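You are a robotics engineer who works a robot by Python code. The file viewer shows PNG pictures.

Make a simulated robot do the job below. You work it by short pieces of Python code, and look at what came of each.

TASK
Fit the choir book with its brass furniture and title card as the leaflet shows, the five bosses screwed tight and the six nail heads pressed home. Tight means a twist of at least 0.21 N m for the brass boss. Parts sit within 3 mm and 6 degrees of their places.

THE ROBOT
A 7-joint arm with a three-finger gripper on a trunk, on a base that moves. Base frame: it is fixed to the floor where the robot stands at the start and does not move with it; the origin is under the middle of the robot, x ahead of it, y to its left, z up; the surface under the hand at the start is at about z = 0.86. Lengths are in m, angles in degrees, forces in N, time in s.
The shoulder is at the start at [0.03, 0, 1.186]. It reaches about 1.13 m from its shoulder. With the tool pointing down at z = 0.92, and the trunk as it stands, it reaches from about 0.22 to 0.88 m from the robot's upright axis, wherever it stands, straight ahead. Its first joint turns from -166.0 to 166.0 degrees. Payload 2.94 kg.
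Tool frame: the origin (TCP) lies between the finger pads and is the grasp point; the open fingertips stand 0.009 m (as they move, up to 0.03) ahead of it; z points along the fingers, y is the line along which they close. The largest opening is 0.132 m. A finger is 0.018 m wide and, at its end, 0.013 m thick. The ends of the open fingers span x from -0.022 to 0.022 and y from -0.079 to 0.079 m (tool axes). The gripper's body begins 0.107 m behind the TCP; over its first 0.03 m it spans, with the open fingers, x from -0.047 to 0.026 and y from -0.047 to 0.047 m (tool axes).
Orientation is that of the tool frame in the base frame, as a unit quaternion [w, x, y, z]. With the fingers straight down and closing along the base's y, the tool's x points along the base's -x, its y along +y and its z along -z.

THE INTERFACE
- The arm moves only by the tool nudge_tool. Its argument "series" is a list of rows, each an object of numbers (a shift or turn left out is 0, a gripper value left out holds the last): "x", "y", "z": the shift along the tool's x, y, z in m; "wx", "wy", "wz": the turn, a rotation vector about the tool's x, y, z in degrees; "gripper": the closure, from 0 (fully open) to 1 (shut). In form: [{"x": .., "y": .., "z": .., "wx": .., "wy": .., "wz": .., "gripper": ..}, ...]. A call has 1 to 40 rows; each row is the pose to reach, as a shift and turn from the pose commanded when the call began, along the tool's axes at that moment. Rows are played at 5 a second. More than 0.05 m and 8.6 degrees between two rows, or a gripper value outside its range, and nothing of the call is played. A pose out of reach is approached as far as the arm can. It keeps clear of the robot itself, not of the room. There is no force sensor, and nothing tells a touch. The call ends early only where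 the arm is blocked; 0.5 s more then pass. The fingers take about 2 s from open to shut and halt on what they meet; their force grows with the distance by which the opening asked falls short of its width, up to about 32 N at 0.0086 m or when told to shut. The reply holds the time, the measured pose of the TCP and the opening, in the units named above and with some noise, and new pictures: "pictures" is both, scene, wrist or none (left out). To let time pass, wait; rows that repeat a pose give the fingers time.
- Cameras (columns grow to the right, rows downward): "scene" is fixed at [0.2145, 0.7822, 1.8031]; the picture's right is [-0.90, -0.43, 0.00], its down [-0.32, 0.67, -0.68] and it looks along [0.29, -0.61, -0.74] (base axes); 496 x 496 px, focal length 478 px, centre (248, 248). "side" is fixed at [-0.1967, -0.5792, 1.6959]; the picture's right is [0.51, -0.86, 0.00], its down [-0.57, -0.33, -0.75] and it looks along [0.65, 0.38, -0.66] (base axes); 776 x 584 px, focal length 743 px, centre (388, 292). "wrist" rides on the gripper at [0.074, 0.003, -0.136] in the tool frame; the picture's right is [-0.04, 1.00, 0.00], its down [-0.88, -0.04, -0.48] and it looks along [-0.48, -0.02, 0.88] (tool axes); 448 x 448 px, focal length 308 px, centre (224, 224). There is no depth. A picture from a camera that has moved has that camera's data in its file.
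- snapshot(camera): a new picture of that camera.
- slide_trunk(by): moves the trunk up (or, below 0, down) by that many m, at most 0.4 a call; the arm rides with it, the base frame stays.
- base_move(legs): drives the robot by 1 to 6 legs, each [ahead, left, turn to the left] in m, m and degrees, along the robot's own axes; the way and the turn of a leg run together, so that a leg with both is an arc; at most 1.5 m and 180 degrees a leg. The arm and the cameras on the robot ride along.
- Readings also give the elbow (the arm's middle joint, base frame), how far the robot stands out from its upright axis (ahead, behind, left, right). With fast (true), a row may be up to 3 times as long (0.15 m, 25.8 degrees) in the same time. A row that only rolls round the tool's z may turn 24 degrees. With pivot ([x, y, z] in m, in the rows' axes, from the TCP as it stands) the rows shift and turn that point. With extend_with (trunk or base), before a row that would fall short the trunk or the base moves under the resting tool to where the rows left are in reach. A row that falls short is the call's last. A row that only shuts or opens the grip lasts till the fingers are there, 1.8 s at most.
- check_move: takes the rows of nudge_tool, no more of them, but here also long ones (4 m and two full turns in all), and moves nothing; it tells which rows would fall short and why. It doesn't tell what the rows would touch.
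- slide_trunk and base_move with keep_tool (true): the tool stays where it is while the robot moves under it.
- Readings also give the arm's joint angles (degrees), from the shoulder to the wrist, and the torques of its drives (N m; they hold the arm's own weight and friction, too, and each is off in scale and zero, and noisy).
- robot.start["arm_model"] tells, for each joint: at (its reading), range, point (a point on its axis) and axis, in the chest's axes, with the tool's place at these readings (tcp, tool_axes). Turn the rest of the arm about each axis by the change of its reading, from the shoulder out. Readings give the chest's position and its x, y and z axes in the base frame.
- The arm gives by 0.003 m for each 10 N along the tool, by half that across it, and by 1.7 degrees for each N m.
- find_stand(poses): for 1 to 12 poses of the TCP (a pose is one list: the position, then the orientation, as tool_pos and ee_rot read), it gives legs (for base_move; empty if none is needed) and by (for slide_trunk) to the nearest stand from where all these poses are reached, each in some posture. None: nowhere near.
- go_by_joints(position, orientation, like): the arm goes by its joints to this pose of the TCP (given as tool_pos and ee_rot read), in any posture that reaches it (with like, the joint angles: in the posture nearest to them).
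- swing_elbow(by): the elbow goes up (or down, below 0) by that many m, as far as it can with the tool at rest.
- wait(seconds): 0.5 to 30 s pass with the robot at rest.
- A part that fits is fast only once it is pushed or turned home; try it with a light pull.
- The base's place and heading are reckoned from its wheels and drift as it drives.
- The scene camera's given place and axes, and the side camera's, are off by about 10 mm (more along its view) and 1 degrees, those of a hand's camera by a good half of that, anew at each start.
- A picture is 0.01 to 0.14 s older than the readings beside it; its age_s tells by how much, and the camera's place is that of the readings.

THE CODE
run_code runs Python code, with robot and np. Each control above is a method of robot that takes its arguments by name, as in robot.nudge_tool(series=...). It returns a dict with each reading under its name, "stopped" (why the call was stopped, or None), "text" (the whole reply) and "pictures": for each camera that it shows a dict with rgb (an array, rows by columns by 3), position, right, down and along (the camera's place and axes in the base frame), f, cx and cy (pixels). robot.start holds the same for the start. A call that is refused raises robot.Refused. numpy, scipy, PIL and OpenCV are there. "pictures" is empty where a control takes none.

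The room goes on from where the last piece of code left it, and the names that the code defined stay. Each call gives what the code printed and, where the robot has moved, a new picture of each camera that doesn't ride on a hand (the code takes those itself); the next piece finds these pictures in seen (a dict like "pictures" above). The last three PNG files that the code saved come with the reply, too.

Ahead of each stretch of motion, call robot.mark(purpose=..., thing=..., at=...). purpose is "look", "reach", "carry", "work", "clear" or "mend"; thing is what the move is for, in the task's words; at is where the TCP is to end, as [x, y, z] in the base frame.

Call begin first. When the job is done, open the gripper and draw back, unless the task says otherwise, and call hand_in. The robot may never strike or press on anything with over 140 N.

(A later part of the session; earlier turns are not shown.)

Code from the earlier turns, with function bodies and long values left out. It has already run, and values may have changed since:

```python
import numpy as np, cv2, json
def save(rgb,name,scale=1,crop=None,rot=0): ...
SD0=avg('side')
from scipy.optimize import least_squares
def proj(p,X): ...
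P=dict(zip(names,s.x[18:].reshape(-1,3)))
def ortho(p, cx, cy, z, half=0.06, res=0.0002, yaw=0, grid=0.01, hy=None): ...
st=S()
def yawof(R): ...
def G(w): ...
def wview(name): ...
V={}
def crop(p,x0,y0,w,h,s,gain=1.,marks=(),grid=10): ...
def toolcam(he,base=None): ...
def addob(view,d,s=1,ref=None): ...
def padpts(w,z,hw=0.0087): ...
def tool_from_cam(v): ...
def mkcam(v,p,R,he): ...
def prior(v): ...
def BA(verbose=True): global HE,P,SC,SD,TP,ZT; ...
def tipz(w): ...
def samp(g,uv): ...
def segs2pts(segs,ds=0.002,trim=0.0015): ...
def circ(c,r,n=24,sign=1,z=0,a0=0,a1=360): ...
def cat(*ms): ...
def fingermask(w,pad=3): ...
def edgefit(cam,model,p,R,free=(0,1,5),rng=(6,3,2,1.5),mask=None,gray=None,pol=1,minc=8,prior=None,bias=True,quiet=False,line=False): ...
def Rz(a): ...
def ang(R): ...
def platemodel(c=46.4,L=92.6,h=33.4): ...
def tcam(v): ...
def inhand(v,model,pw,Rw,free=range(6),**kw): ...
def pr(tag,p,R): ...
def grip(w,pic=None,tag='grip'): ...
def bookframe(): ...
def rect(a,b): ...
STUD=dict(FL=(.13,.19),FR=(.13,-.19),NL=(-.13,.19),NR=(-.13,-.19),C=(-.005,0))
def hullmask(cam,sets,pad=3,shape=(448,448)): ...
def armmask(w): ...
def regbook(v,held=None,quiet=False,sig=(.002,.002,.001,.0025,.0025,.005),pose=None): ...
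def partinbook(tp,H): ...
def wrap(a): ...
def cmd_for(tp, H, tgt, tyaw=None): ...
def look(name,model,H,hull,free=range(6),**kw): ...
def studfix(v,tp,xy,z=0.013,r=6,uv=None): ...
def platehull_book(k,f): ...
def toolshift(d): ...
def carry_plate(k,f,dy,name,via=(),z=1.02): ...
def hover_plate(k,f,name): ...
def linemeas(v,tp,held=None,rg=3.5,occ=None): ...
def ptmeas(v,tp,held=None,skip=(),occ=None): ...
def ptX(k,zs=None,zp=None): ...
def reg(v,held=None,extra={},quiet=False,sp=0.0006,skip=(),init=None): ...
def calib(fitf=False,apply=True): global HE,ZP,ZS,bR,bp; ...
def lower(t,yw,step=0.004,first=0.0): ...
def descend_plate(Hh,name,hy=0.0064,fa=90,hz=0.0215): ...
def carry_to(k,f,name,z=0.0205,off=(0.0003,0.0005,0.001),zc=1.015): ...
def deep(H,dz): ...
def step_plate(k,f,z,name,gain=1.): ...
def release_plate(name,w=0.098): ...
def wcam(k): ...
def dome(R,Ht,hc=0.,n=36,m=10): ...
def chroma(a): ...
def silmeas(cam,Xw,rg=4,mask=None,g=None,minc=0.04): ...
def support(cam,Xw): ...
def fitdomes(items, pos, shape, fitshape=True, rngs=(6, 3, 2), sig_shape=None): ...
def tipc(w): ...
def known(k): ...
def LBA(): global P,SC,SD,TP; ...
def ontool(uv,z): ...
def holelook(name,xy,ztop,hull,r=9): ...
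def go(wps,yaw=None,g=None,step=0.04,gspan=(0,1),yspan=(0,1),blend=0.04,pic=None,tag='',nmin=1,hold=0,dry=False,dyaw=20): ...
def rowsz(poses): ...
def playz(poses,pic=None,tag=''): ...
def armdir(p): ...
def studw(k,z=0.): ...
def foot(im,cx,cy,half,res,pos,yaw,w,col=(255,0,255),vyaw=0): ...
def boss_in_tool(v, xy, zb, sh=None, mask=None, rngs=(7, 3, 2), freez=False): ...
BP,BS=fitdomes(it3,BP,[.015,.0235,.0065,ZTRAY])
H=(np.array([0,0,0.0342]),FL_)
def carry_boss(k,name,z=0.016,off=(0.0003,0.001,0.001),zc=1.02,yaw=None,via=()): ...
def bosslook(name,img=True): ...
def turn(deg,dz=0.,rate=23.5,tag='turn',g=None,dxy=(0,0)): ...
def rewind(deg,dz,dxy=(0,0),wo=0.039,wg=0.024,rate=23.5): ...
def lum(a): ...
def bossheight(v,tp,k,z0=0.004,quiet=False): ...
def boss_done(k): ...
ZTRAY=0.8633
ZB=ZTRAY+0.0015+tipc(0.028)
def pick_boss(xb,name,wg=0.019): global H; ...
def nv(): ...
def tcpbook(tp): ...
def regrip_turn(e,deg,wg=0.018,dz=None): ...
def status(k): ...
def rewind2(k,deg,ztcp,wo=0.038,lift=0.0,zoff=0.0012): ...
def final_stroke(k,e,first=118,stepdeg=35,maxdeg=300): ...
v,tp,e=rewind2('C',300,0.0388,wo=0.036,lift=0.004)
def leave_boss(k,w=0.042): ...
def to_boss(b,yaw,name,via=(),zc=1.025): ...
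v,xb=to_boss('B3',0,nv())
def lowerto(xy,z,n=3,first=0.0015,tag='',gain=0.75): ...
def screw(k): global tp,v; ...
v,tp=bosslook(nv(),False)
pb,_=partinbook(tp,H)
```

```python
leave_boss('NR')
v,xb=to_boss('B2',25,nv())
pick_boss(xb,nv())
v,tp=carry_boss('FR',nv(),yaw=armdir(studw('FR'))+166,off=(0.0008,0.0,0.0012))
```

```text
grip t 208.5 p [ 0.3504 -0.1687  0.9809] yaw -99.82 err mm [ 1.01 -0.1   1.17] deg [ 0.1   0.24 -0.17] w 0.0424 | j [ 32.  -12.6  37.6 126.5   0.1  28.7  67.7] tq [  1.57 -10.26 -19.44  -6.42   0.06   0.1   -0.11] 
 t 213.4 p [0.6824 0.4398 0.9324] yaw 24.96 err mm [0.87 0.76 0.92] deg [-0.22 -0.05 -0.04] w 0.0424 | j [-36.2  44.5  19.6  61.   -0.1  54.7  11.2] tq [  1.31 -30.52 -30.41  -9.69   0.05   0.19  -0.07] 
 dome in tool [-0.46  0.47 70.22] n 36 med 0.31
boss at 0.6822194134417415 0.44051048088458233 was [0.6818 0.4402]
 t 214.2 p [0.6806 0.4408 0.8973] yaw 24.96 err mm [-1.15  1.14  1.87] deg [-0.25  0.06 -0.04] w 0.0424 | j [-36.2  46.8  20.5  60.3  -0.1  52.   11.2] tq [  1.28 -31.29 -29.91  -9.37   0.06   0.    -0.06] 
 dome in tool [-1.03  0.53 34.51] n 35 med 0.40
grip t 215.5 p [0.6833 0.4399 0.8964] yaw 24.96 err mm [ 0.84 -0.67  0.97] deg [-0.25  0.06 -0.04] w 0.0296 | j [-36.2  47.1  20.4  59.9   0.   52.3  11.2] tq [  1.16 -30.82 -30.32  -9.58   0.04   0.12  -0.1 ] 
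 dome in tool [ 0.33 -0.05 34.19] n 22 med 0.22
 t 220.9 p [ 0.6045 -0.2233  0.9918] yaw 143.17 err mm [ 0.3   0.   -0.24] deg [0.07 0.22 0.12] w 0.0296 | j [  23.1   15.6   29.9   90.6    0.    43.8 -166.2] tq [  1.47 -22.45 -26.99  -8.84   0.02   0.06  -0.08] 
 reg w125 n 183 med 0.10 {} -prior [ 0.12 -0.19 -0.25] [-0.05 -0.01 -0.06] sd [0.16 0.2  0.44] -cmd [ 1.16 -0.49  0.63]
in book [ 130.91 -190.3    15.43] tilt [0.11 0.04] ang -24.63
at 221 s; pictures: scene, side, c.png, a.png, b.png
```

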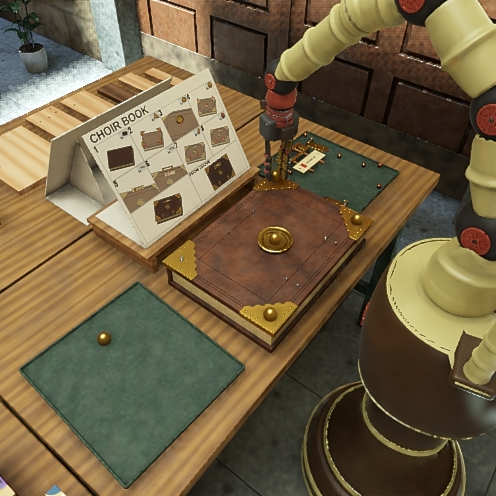

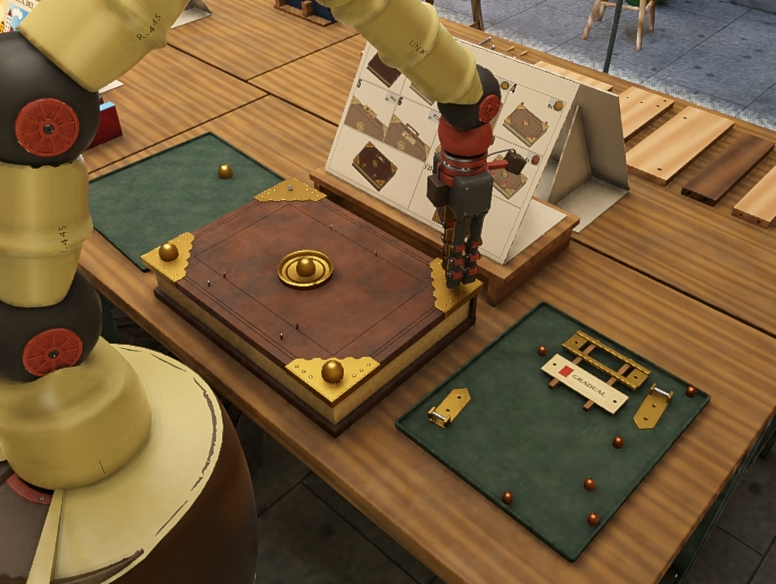

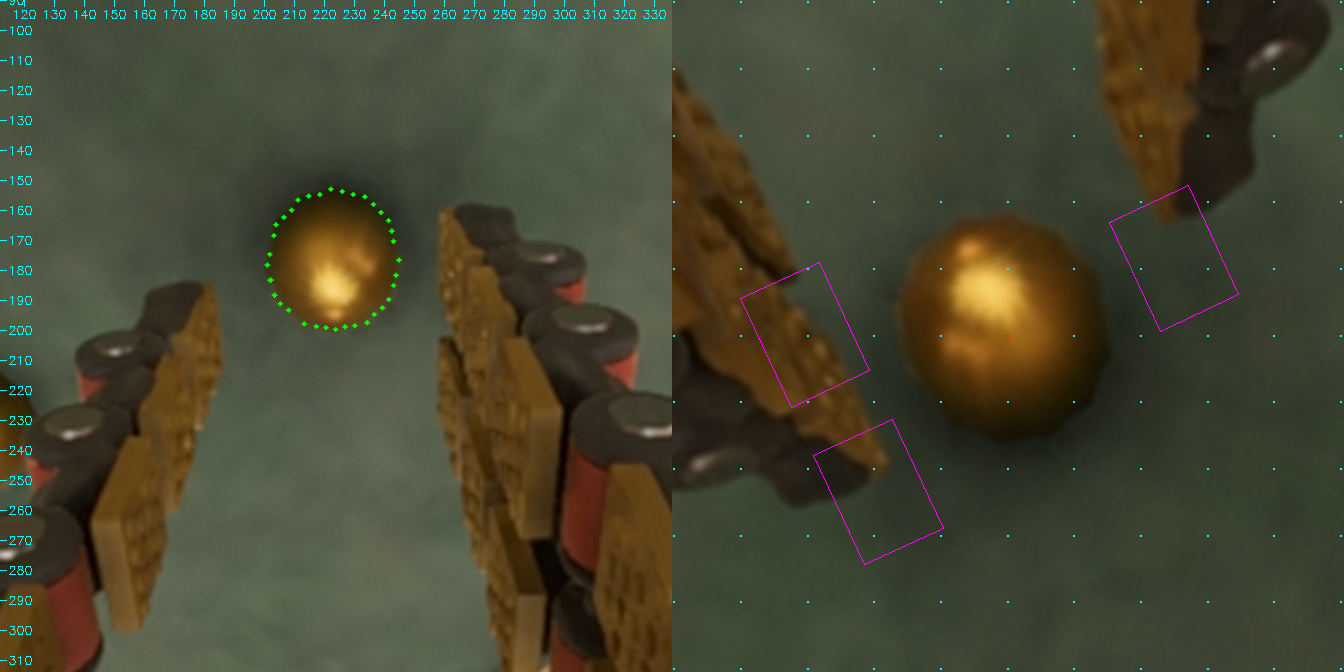

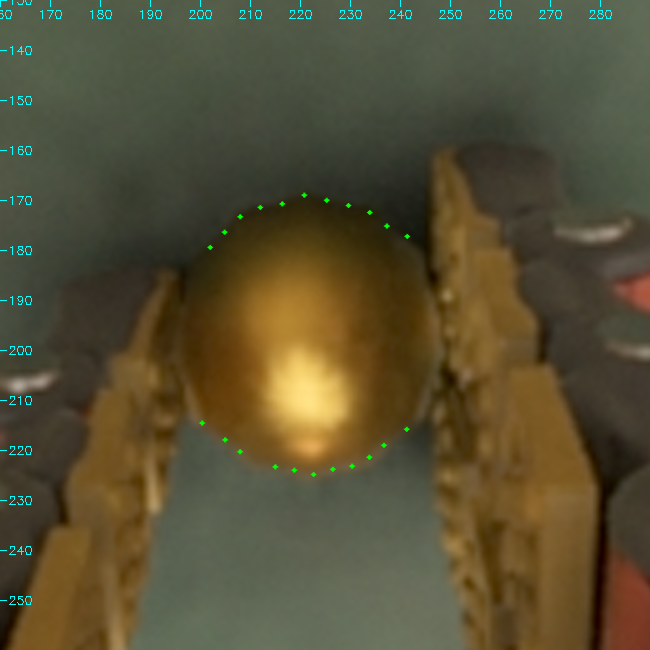

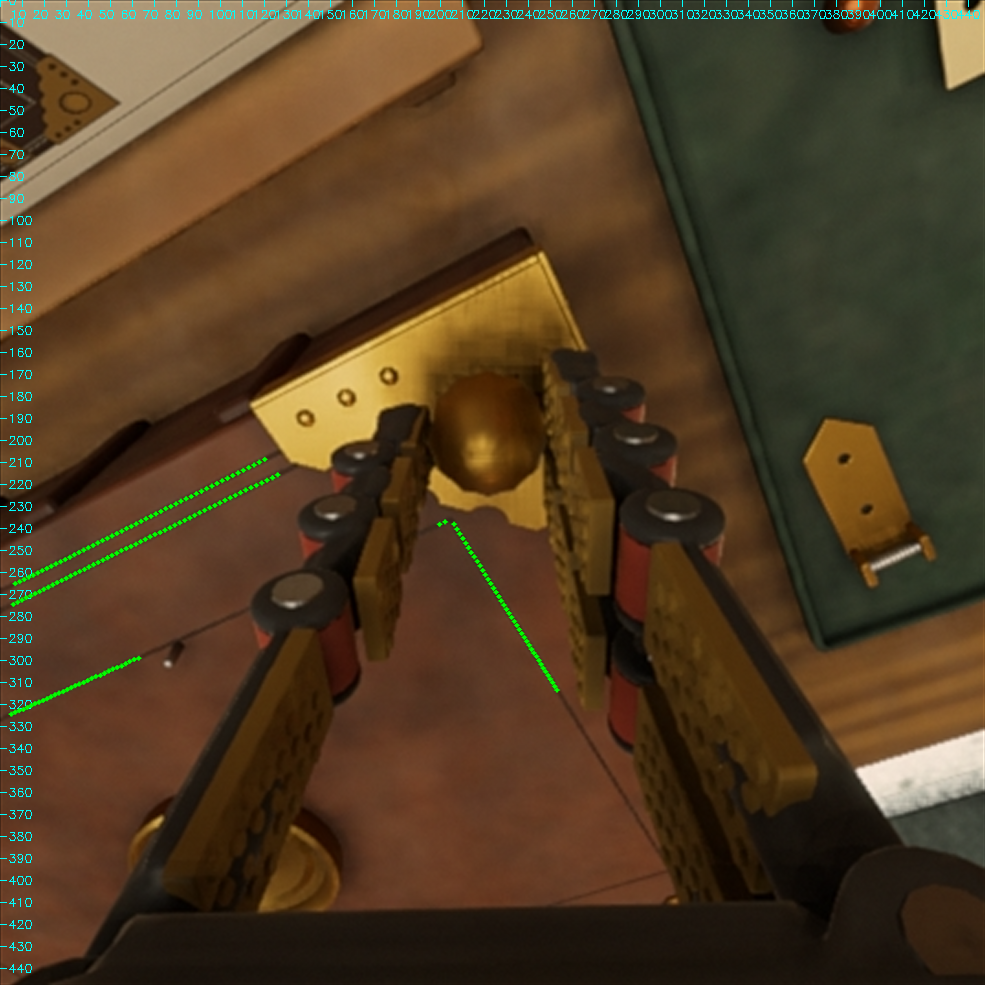

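```python
lowerto(STUD['FR'],0.0040,n=4,first=0.001)
v,tp=bosslook(nv(),False);pb,_=partinbook(tp,H)
assert pb[2]<0.007
screw('FR')
```

```text
d [ -0.63   0.36 -11.43]
 t 222.0 p [ 0.605  -0.2229  0.9821] yaw 143.02 err mm [1.44 0.04 1.49] deg [-0.04  0.25 -0.02] w 0.0288 | j [  23.    16.2   30.3   90.5   -0.2   42.8 -166. ] tq [ -2.15 -20.12 -24.42  -8.09   0.27  -0.08   0.  ] 
 reg w126 n 169 med 0.10 {} -prior [ 0.22 -0.12  0.06] [ 0.01 -0.01  0.03] sd [0.16 0.2  0.44] -cmd [ 1.47 -0.84  2.42]
in book [ 130.58 -190.36    5.79] tilt [0.14 0.06] ang -24.69
turn t 225.4 p [ 0.6034 -0.2224  0.9817] yaw 171.17 err mm [-0.16  0.54  1.99] deg [0.12 0.11 0.12] w 0.0288 | j [ 23.1  16.1  30.9  90.1   0.   42.8 165.9] tq [ -2.05 -20.45 -25.05  -8.44   0.34  -0.5   -0.01] 
 tcp in book [ 130.37 -190.28   39.03] twist 0.04 lag 0.07
w127 boss base height 4.85 bias 0.46 17 tcp 4.77
rewind t 229.3 p [ 0.6037 -0.2213  0.9817] yaw 111.03 err mm [0.14 1.64 0.29] deg [-0.06 -0.09 -0.01] w 0.0379 | j [  23.1   15.6   31.4   90.1    0.1   42.6 -134.3] tq [  0.16 -22.01 -27.23  -8.9    0.03   0.21   0.  ] 
 centring error [ 0.38 -0.32  0.16]
w128 boss base height 4.79 bias 0.52 16 tcp 5.08
turn t 233.2 p [ 0.6034 -0.2217  0.9813] yaw 170.94 err mm [-0.16  1.24  0.72] deg [ 0.24  0.1  -0.1 ] w 0.0291 | j [ 23.2  15.6  31.6  89.7   0.4  43.  165.5] tq [  1.85 -21.24 -24.74  -7.59   0.03   0.1   -0.15] 
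 tcp in book [ 129.91 -189.71   38.7 ] twist -0.10 lag -0.06
w129 boss base height 4.48 bias 0.27 20 tcp 4.43
rewind t 237.4 p [ 0.6054 -0.2228  0.9815] yaw 111.19 err mm [1.84 0.14 0.99] deg [ 0.35 -0.1   0.15] w 0.0385 | j [  23.2   15.4   31.9   89.6    0.5   42.7 -134.7] tq [  0.88 -21.66 -26.51  -8.74  -0.01   0.06   0.02] 
 centring error [ 0.39  0.12 -0.35]
w130 boss base height 4.27 bias 0.39 15 tcp 4.68
turn t 241.5 p [ 0.6039 -0.2225  0.9817] yaw 170.60 err mm [0.34 0.44 2.02] deg [ 0.24  0.1  -0.45] w 0.029 | j [ 23.2  15.6  32.   89.3   0.3  43.  165.8] tq [  1.77 -21.3  -25.63  -8.24  -0.07   0.13  -0.13] 
 tcp in book [ 130.41 -189.88   37.98] twist -0.08 lag -0.34
w131 boss base height 3.78 bias 0.26 20 tcp 3.72
rewind t 245.5 p [ 0.605  -0.2229  0.9811] yaw 111.19 err mm [1.44 0.04 1.09] deg [ 0.25 -0.04  0.15] w 0.0384 | j [  23.2   15.4   32.2   89.4    0.5   42.8 -134.7] tq [  1.31 -22.14 -26.43  -8.42   0.02   0.03  -0.09] 
 centring error [-0.58 -0.51  0.15]
w132 boss base height 3.30 bias 0.34 19 tcp 3.68
turn t 248.9 p [ 0.6035 -0.2204  0.9815] yaw -76.51 err mm [0.48 2.84 1.92] deg [-0.14 -0.18  0.44] w 0.0302 | j [23.1 15.2 32.3 89.6  0.1 42.5 53.3] tq [  3.94 -20.55 -25.38  -8.09  -0.04   0.18   0.46] 
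 tcp in book [ 128.97 -187.56   38.52] twist 0.51 lag 0.51
w133 boss base height 2.72 bias 0.88 16 tcp 4.25
turn t 249.5 p [ 0.6031 -0.2226  0.9821] yaw -90.65 err mm [0.08 0.64 2.52] deg [-0.24  0.08  0.31] w 0.0291 | j [23.  15.3 32.2 89.5 -0.2 42.7 67.8] tq [  1.12 -20.65 -25.12  -7.95   0.3    0.27   0.27] 
 tcp in book [ 129.29 -189.04   38.33] twist 0.32 lag 0.31
w134 boss base height 3.16 bias 0.67 16 tcp 4.07
last stroke 202 [np.float64(0.51), np.float64(0.32)]
at 250 s; pictures: scene, side, a.png
```

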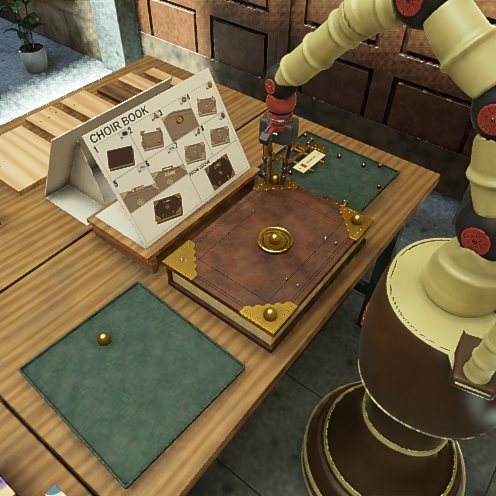

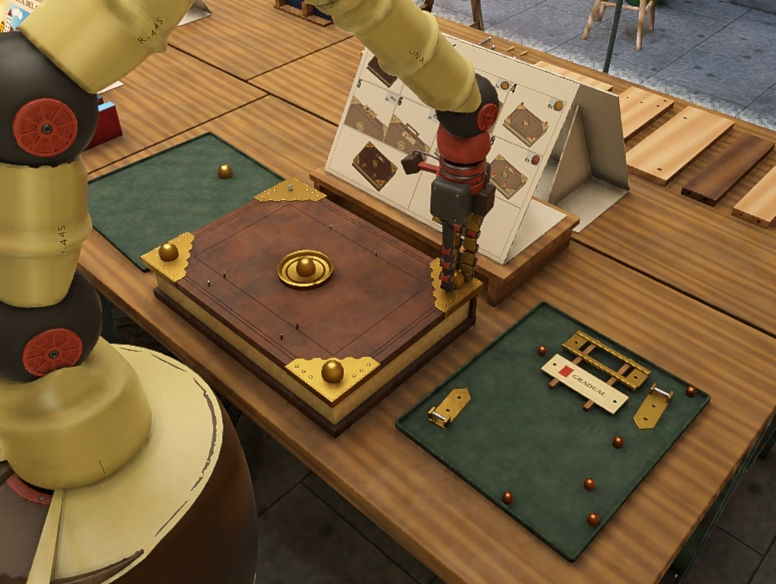

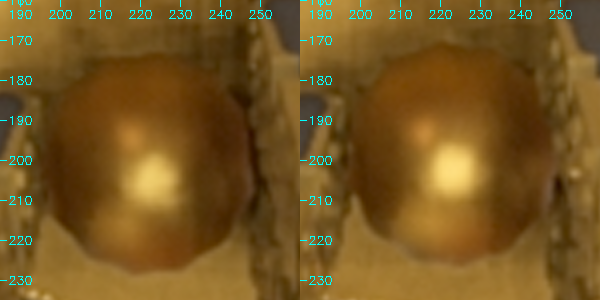

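```python
leave_boss('FR')
v,xb=to_boss('B1',70,nv())
pick_boss(xb,nv())
v,tp=carry_boss('FL',nv(),yaw=armdir(studw('FL'))+166,off=(0.0005,0.0008,0.0012))
```

```text
grip t 251.0 p [ 0.6037 -0.223   0.9811] yaw -90.65 err mm [0.68 0.24 1.52] deg [-0.24  0.25  0.31] w 0.0423 | j [23.  15.3 32.2 89.5 -0.2 42.8 67.8] tq [  1.75 -22.32 -26.7   -8.27  -0.01   0.03  -0.11] 
 t 256.9 p [0.7573 0.3723 0.9324] yaw 69.96 err mm [-0.8  -1.37  0.92] deg [ 0.19  0.13 -0.04] w 0.0423 | j [-28.8  48.8  18.8  53.3   0.3  58.7 -41.4] tq [  0.57 -31.61 -31.4  -10.13   0.03   0.26   0.01] 
 dome in tool [-1.4  -0.07 69.24] n 36 med 0.26
boss at 0.7581615853032503 0.3739425129985658 was [0.7584 0.3749]
 t 257.9 p [0.7595 0.3755 0.8977] yaw 69.96 err mm [0.86 0.53 1.28] deg [ 0.19  0.13 -0.04] w 0.0423 | j [-28.9  51.3  19.5  52.4   0.3  56.5 -41.3] tq [  0.81 -32.22 -30.51  -9.63   0.02   0.07  -0.08] 
 dome in tool [ 0.42 -0.01 35.06] n 36 med 0.37
grip t 259.0 p [0.7595 0.3753 0.8975] yaw 69.96 err mm [0.86 0.33 1.08] deg [ 0.12  0.23 -0.04] w 0.0297 | j [-28.9  51.5  19.4  52.2   0.2  56.6 -41.3] tq [  0.66 -31.52 -30.82  -9.89  -0.03   0.05  -0.01] 
 dome in tool [ 0.21 -0.39 34.96] n 23 med 0.43
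 t 263.1 p [0.6845 0.1485 0.9942] yaw 179.77 err mm [-0.08  1.11  1.54] deg [-0.23 -0.23  0.02] w 0.0297 | j [ -13.8   21.1   29.    81.5   -0.3   48.  -165.9] tq [  1.08 -24.49 -28.39  -9.4    0.01  -0.05  -0.03] 
 reg w137 n 174 med 0.00 {'pTL': [0.2, -0.3]} -prior [ 0.89 -0.47 -0.02] [-0.02 -0.01  0.04] sd [0.16 0.19 0.39] -cmd [1.09 0.1  2.22]
in book [130.67 190.02  17.02] tilt [-0.34  0.15] ang 12.08
at 263 s; pictures: scene, side, c.png, a.png, b.png
```

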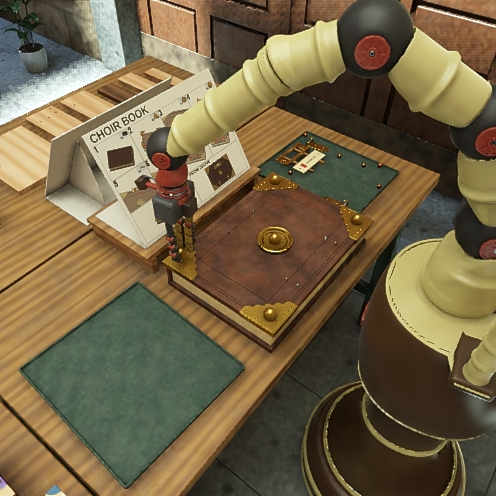

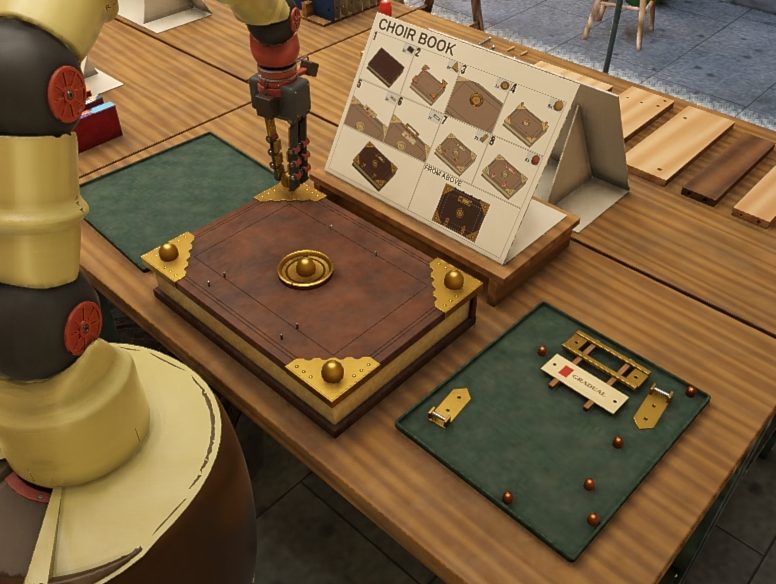

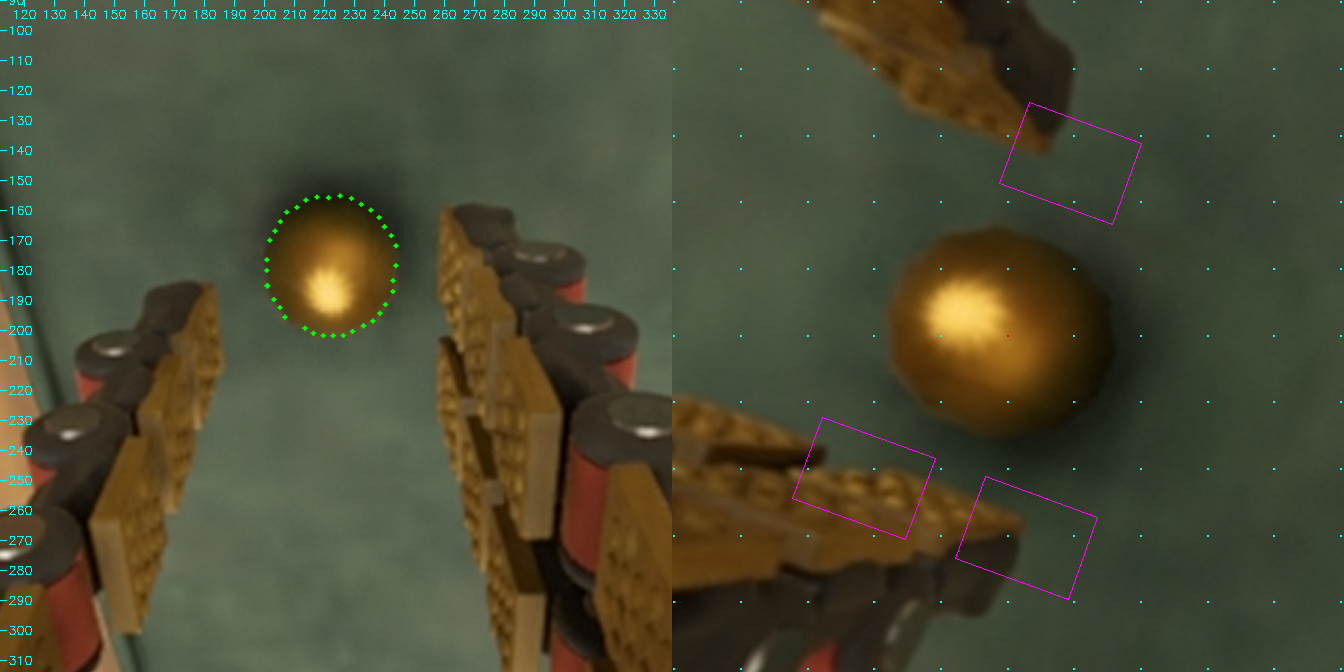

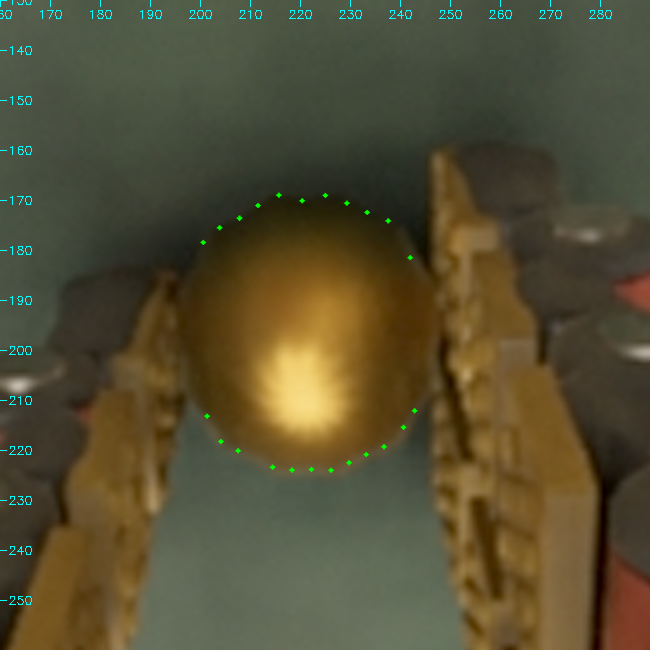

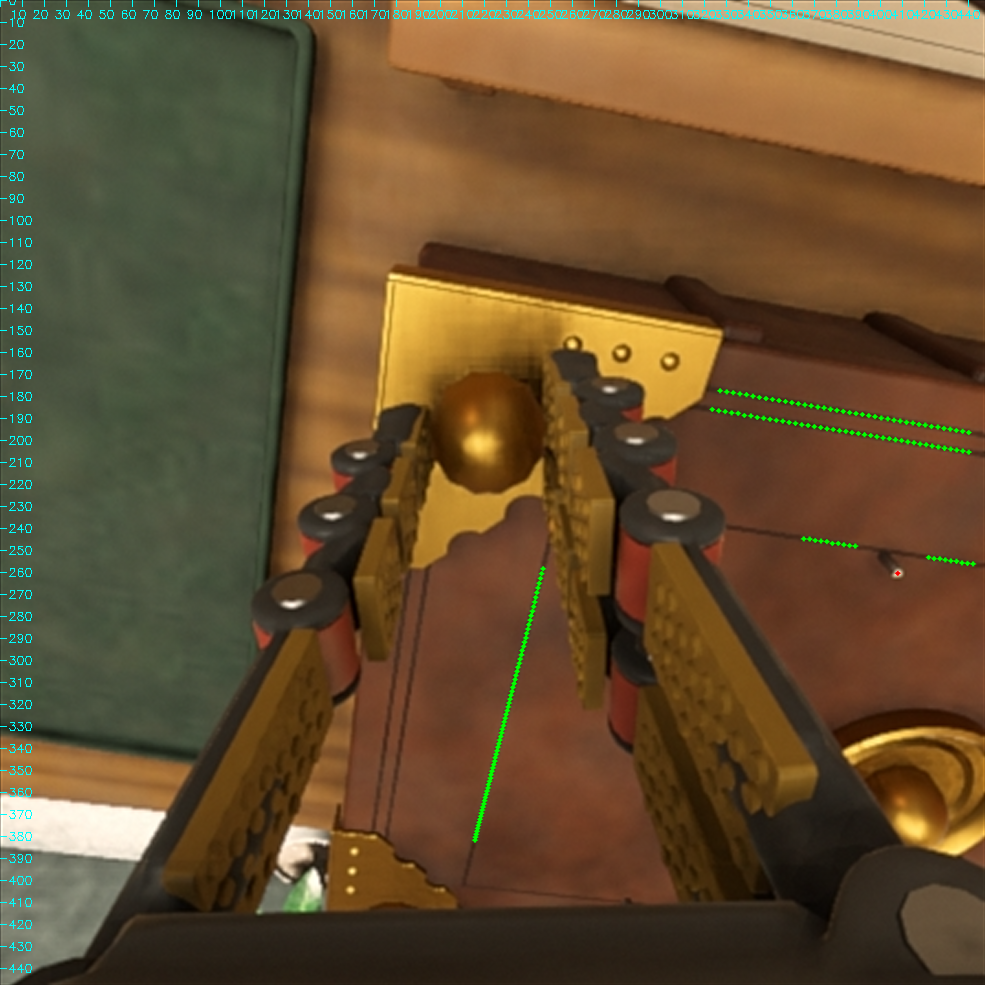

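```python
lowerto(STUD['FL'],0.0046,n=4,first=0.002)
v,tp=bosslook(nv(),False);pb,_=partinbook(tp,H)
assert pb[2]<0.007
screw('FL')
```

```text
d [ -0.5    0.09 -12.42]
 t 264.4 p [0.6843 0.1489 0.9853] yaw 179.77 err mm [0.23 1.42 5.06] deg [-0.34 -0.23  0.02] w 0.029 | j [ -13.8   21.8   29.5   81.4   -0.4   46.9 -165.7] tq [  2.   -22.59 -26.25  -8.36  -0.17   0.28  -0.12] 
 reg w138 n 155 med 0.00 {'pTL': [-0.1, -0.0]} -prior [ 0.65 -0.28 -0.65] [ 0.03 -0.03  0.05] sd [0.15 0.18 0.37] -cmd [1.23 0.43 4.29]
in book [130.23 190.32   6.67] tilt [-0.34  0.21] ang 12.04
turn t 267.9 p [0.6854 0.1469 0.983 ] yaw -152.12 err mm [ 1.33 -0.58  3.66] deg [-0.11 -0.03  0.13] w 0.029 | j [-13.7  21.9  29.7  81.2  -0.1  46.9 166. ] tq [ -0.69 -22.43 -26.2   -8.93   0.09  -0.58  -0.01] 
 tcp in book [129.9  189.53  39.78] twist 0.04 lag 0.09
w139 boss base height 5.43 bias 0.42 19 tcp 5.37
rewind t 271.7 p [0.6849 0.1487 0.9829] yaw 147.73 err mm [0.83 1.22 1.49] deg [-0.14 -0.08 -0.01] w 0.0377 | j [ -13.7   21.8   29.6   81.2   -0.1   47.1 -134.1] tq [  0.78 -24.14 -28.16  -9.07  -0.07   0.23  -0.01] 
 centring error [-0.08  0.52 -1.11]
w140 boss base height 4.80 bias 0.58 16 tcp 6.20
turn t 275.8 p [0.6845 0.1479 0.983 ] yaw -152.23 err mm [0.41 0.   3.09] deg [0.06 0.25 0.02] w 0.0291 | j [-13.6  22.   29.7  80.9   0.3  47.3 165.6] tq [  1.74 -23.34 -27.51  -9.26  -0.08  -0.21   0.  ] 
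 tcp in book [130.06 190.36  39.3 ] twist 0.05 lag 0.02
w141 boss base height 4.36 bias 0.48 18 tcp 4.89
rewind t 279.7 p [0.6848 0.1486 0.9827] yaw 147.73 err mm [0.71 0.7  2.19] deg [ 0.    0.   -0.01] w 0.0383 | j [ -13.8   21.7   29.8   81.1    0.    47.  -134. ] tq [  0.18 -24.06 -28.25  -9.17  -0.06   0.11  -0.05] 
 centring error [ 0.52  0.19 -1.1 ]
w142 boss base height 4.33 bias 0.49 16 tcp 5.30
turn t 283.8 p [0.6843 0.1489 0.9796] yaw -152.34 err mm [-0.23  0.94  0.58] deg [ 0.    0.   -0.09] w 0.0292 | j [-13.8  22.   29.9  80.8   0.1  47.1 166. ] tq [ -1.23 -22.96 -27.14  -8.95   0.23  -0.04  -0.04] 
 tcp in book [130.08 190.48  37.88] twist 0.01 lag -0.08
w143 boss base height 3.62 bias 0.42 18 tcp 3.47
rewind t 287.6 p [0.6839 0.1481 0.9806] yaw 147.95 err mm [-0.63  0.14  0.59] deg [-0.14 -0.08  0.21] w 0.0384 | j [ -13.8   22.5   28.3   82.2    0.    46.6 -134.2] tq [  1.55 -24.47 -27.59  -9.     0.01   0.13   0.05] 
 centring error [ 0.55 -0.15 -0.77]
w144 boss base height 3.66 bias 0.42 18 tcp 4.46
turn t 290.7 p [0.6855 0.1481 0.9816] yaw -39.99 err mm [0.97 0.14 2.11] deg [-0.15 -0.07  0.27] w 0.0291 | j [-13.8  22.5  28.6  81.9  -0.4  46.7  54. ] tq [ -3.07 -24.36 -28.71  -9.5    0.77  -0.2    0.31] 
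 tcp in book [129.84 189.97  38.99] twist 0.36 lag 0.37
w145 boss base height 3.32 bias 0.36 20 tcp 4.58
turn t 291.3 p [0.6827 0.1487 0.9818] yaw -54.00 err mm [-1.83  0.74  2.31] deg [-0.56  0.16  0.25] w 0.0291 | j [-14.   22.7  28.5  81.6  -0.6  47.2  68.4] tq [ -2.49 -24.97 -28.9   -9.96   0.87  -0.85   0.24] 
 tcp in book [128.98 190.68  39.18] twist 0.29 lag 0.26
w146 boss base height 3.10 bias 0.48 18 tcp 4.77
last stroke 202 [np.float64(0.36), np.float64(0.29)]
at 291 s; pictures: scene, side, a.png
```

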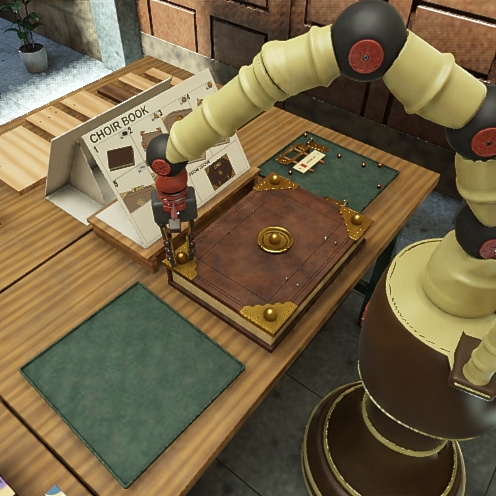

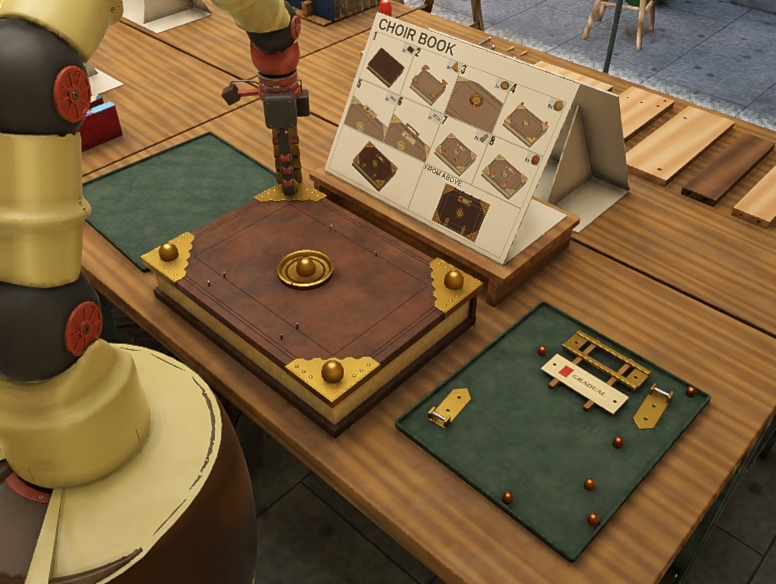

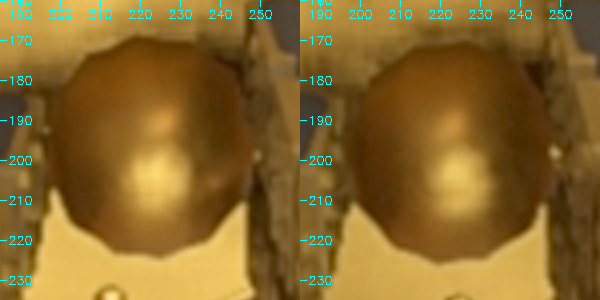

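```python
turn(14);v,tp=status('FL')
c=mkcam(V['v30'],*TP['v30'],HE)
save(ortho(c,0.612,-0.462,0.8734,0.09,0.00015,yaw=-13.5,grid=0.01),'a.png')
save(np.hstack([crop(SD0,530,320,130,100,7,1.3)]),'b.png')
save(crop(V['v30'],95,255,220,125,6,1.4),'c.png')
```

```text
turn t 291.8 p [0.6841 0.151  0.981 ] yaw -68.08 err mm [-0.43  3.04  1.51] deg [-0.32  0.35  0.17] w 0.0287 | j [-13.9  22.8  28.5  81.6  -0.2  47.2  82.2] tq [  1.9  -24.5  -29.58 -10.3    0.    -0.94   0.04] 
 tcp in book [128.29 192.03  38.61] twist 0.09 lag 0.21
w147 boss base height 2.11 bias 0.82 17 tcp 4.21
at 292 s; pictures: scene, side, a.png, b.png, c.png
```

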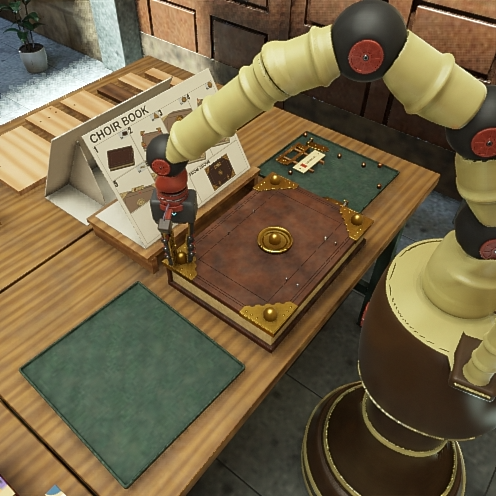

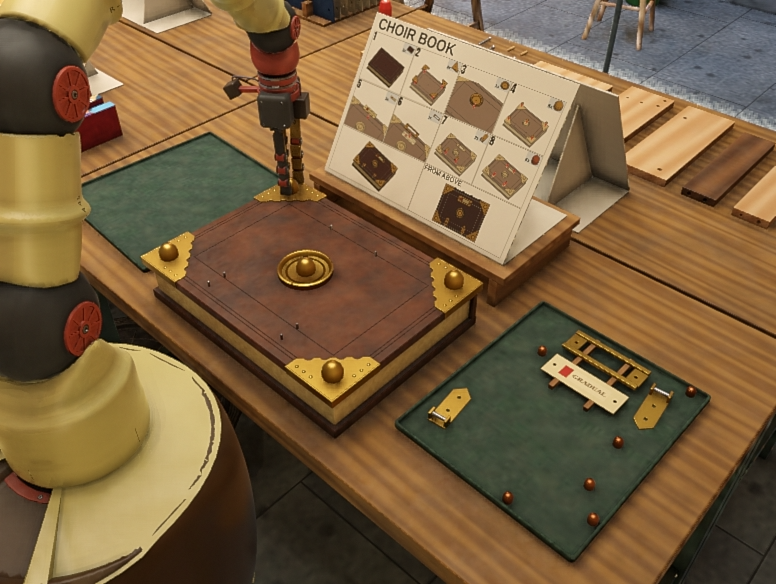

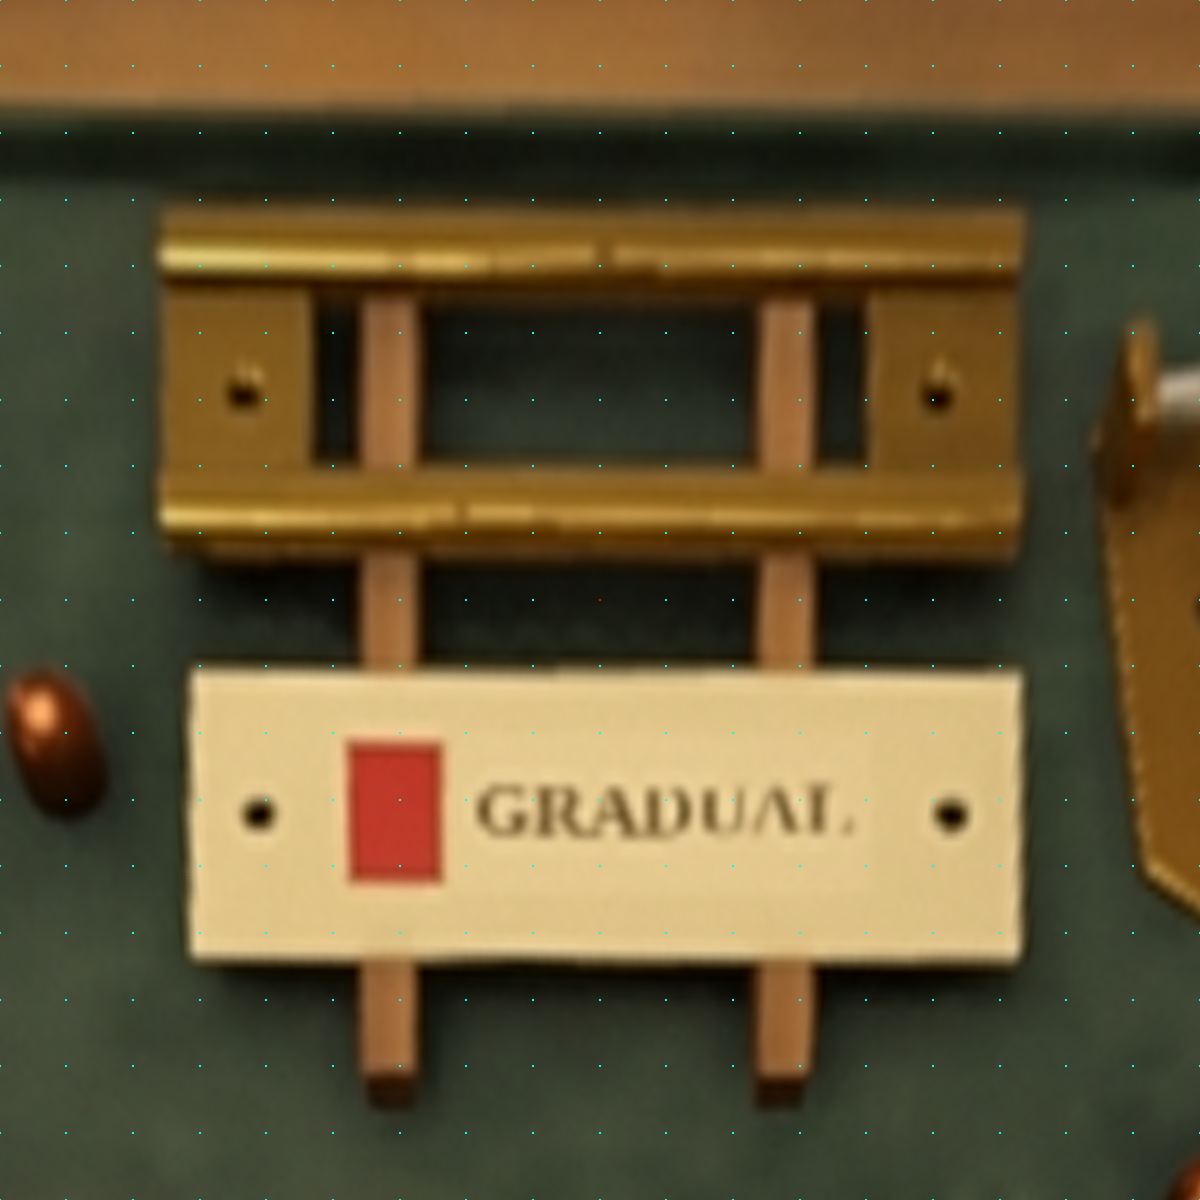

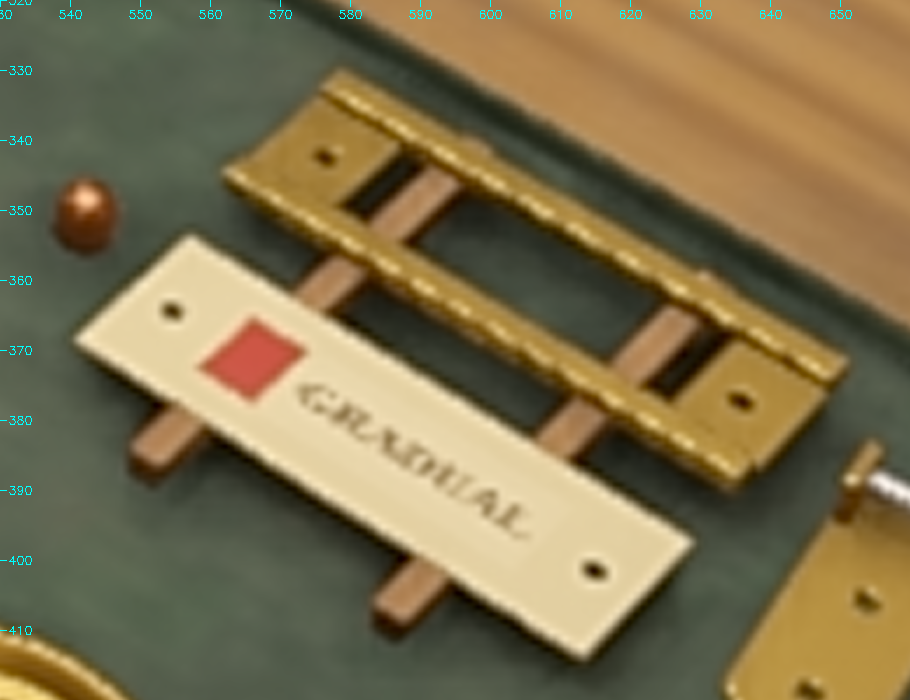

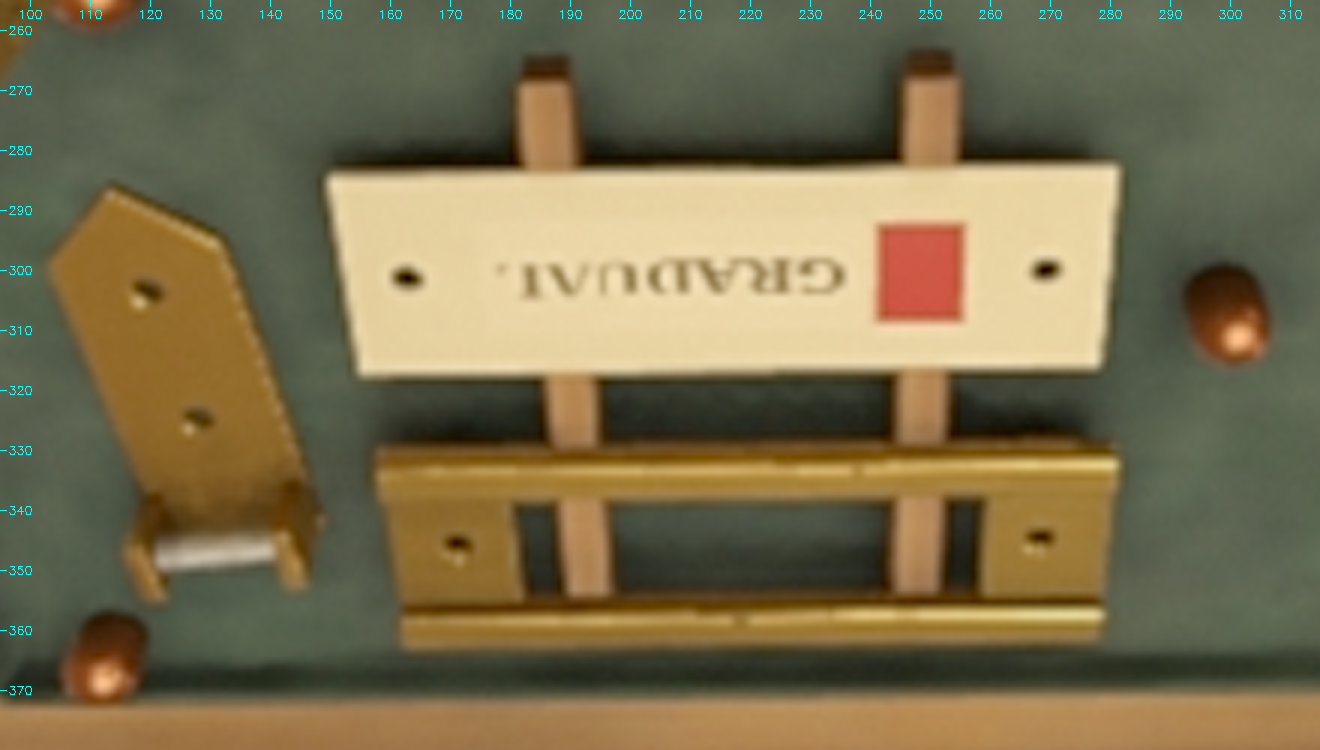

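```python
def facet(v,show=False):
    # phase of the 12 facets from the far outline, in world yaw mod 30
    g=np.ascontiguousarray(lum(v['rgb']),np.float32);tc=toolcam(HE)
    xs=np.arange(203,242,.5);ys=np.arange(208,234,.1);X,Y=np.meshgrid(xs,ys,indexing='ij')
    d=samp(g,np.stack([X,Y-.7],-1))-samp(g,np.stack([X,Y+.7],-1));e=ys[d.argmax(1)];w=np.clip(d.max(1),0,.3)
    best=[]
    for ph in np.arange(0,30,1.):
        D=dome(.0153,.0234,.0059,13,10)@Rz(ph).T*[1,1,-1]
        def res(x):
            u=proj(tc,D+[x[0],x[1],.0355]);h=u[cv2.convexHull(u.astype(np.float32),returnPoints=False)[:,0]];h=h[h[:,1]>203];h=h[np.argsort(h[:,0])]
            return (np.interp(xs,h[:,0],h[:,1])-e)*w
        so=least_squares(res,[0,0],x_scale=1e-3,diff_step=None,loss='soft_l1',f_scale=.1);best.append((so.cost,ph,so.x))
    c,ph,x=min(best,key=lambda b:b[0]);yw=yawof(v['tR'])
    print(v['name'],'yaw %.1f'%yw,'phase in hand',ph,'world %.1f'%((yw-ph)%30),'ecc',np.round(x*1000,1),'contrast %.1f'%(max(b[0] for b in best)/c))
for k in ('w144','w145','w146','w147','w106','w107','w108','w109','w110','w120','w121','w122','w132','w133','w134','v48','v49_141','v50','v51','v52'): facet(V[k])
save(np.hstack([crop(V[k],185,160,75,75,5,1.4) for k in('w144','w145','w146','w147')]),'a.png')
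```

```text
w144 yaw 148.0 phase in hand 21.0 world 7.0 ecc [ 0.4 -0.2] contrast 3.0
w145 yaw -40.0 phase in hand 10.0 world 10.0 ecc [0.1 0.3] contrast 1.7
w146 yaw -54.0 phase in hand 23.0 world 13.0 ecc [-0.8  0.4] contrast 2.6
w147 yaw -68.1 phase in hand 11.0 world 10.9 ecc [-2.2  0. ] contrast 2.5
w106 yaw 133.1 phase in hand 21.0 world 22.1 ecc [-0.4  0. ] contrast 2.6
w107 yaw -8.4 phase in hand 17.0 world 4.6 ecc [ 0.3 -0.2] contrast 1.0
w108 yaw -55.0 phase in hand 26.0 world 9.0 ecc [-1.9  0. ] contrast 2.4
w109 yaw -101.8 phase in hand 21.0 world 27.2 ecc [-1.5  0.2] contrast 2.2
w110 yaw -115.7 phase in hand 8.0 world 26.3 ecc [-2.8 -0.2] contrast 2.1
w120 yaw 102.5 phase in hand 23.0 world 19.5 ecc [-0.4  0.8] contrast 2.4
w121 yaw -85.1 phase in hand 7.0 world 27.9 ecc [-2.8  0.4] contrast 1.0
w122 yaw -99.4 phase in hand 22.0 world 28.6 ecc [0.  0.6] contrast 1.1
w132 yaw 111.2 phase in hand 7.0 world 14.2 ecc [-0.2  0.9] contrast 3.1
w133 yaw -76.5 phase in hand 24.0 world 19.5 ecc [-2.7 -0.1] contrast 2.4
w134 yaw -90.6 phase in hand 10.0 world 19.4 ecc [-1.3  0.4] contrast 1.3
v48 yaw -166.9 phase in hand 18.0 world 25.1 ecc [-1.2  0.5] contrast 1.1
v49_141 yaw 52.1 phase in hand 19.0 world 3.1 ecc [-1.4 -0.2] contrast 2.2
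v50 yaw 40.1 phase in hand 10.0 world 0.1 ecc [0.7 0.3] contrast 2.7
v51 yaw 24.6 phase in hand 25.0 world 29.6 ecc [-0.   0.4] contrast 2.5
v52 yaw 24.0 phase in hand 24.0 world 0.0 ecc [ 0.6 -0.2] contrast 1.5
at 292 s; pictures: a.png
```

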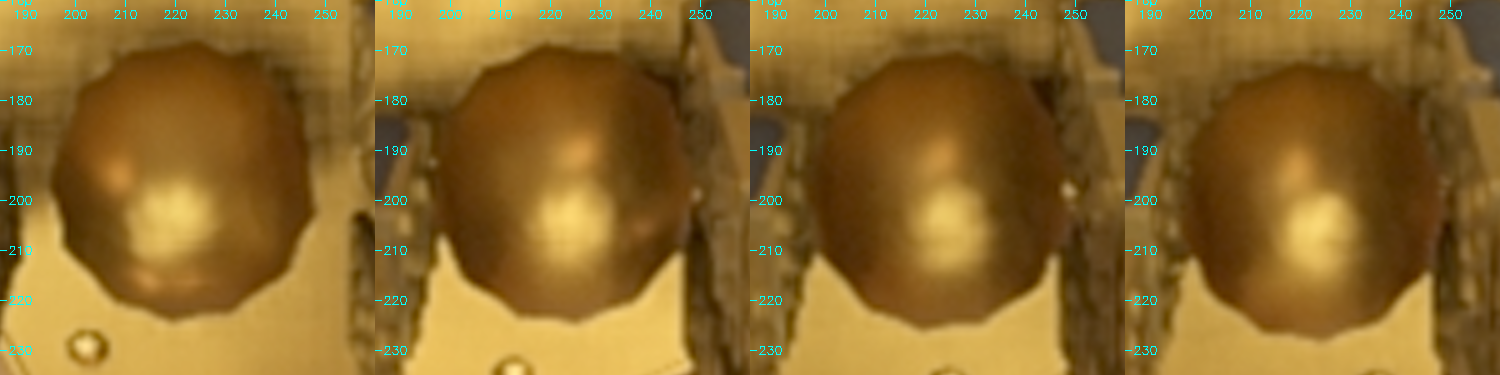

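```python
leave_boss('FL')
cc=(P['cardL']+P['cardR'])/2;d=P['cardL']-P['cardR'];cyaw=np.degrees(np.arctan2(d[1],d[0]))-90;print(cc,cyaw)
t=np.r_[cc[:2],0.945]-[0.0003,0.0008,0.001]
robot.mark(purpose='reach',thing='title card',at=[cc[0],cc[1],0.9])
go([np.r_[st.pc[:2],1.045],[0.585,-0.40,1.035],t+[0,0,0.04],t],yaw=cyaw-90,g=G(0.050),step=0.048,yspan=(0.1,0.9),gspan=(0.15,0.2),blend=0.035)
v=wview('c1');save(v['rgb'],'b.png',2.5)
c=wcam('c1');save(ortho(c,0.612,-0.462,0.8734,0.09,0.00015,yaw=cyaw,grid=0.01),'a.png')
```

```text
grip t 292.8 p [0.6854 0.1501 0.9822] yaw -68.24 err mm [0.87 2.14 2.71] deg [0.16 0.03 0.02] w 0.0421 | j [-13.7  22.5  28.6  81.9   0.2  46.7  81.9] tq [  0.45 -24.81 -27.5   -8.79  -0.03  -0.08  -0.08] 
[ 0.5804 -0.4552  0.8735] -13.563334338770218
 t 297.4 p [ 0.58   -0.455   0.9449] yaw -103.40 err mm [-0.09  1.03  0.9 ] deg [-0.16  0.02  0.17] w 0.0499 | j [42.3 32.2 26.7 72.4  0.  48.4 61.1] tq [  0.95 -27.6  -29.03  -9.19   0.     0.06  -0.09]
at 297 s; pictures: scene, side, b.png, a.png
```

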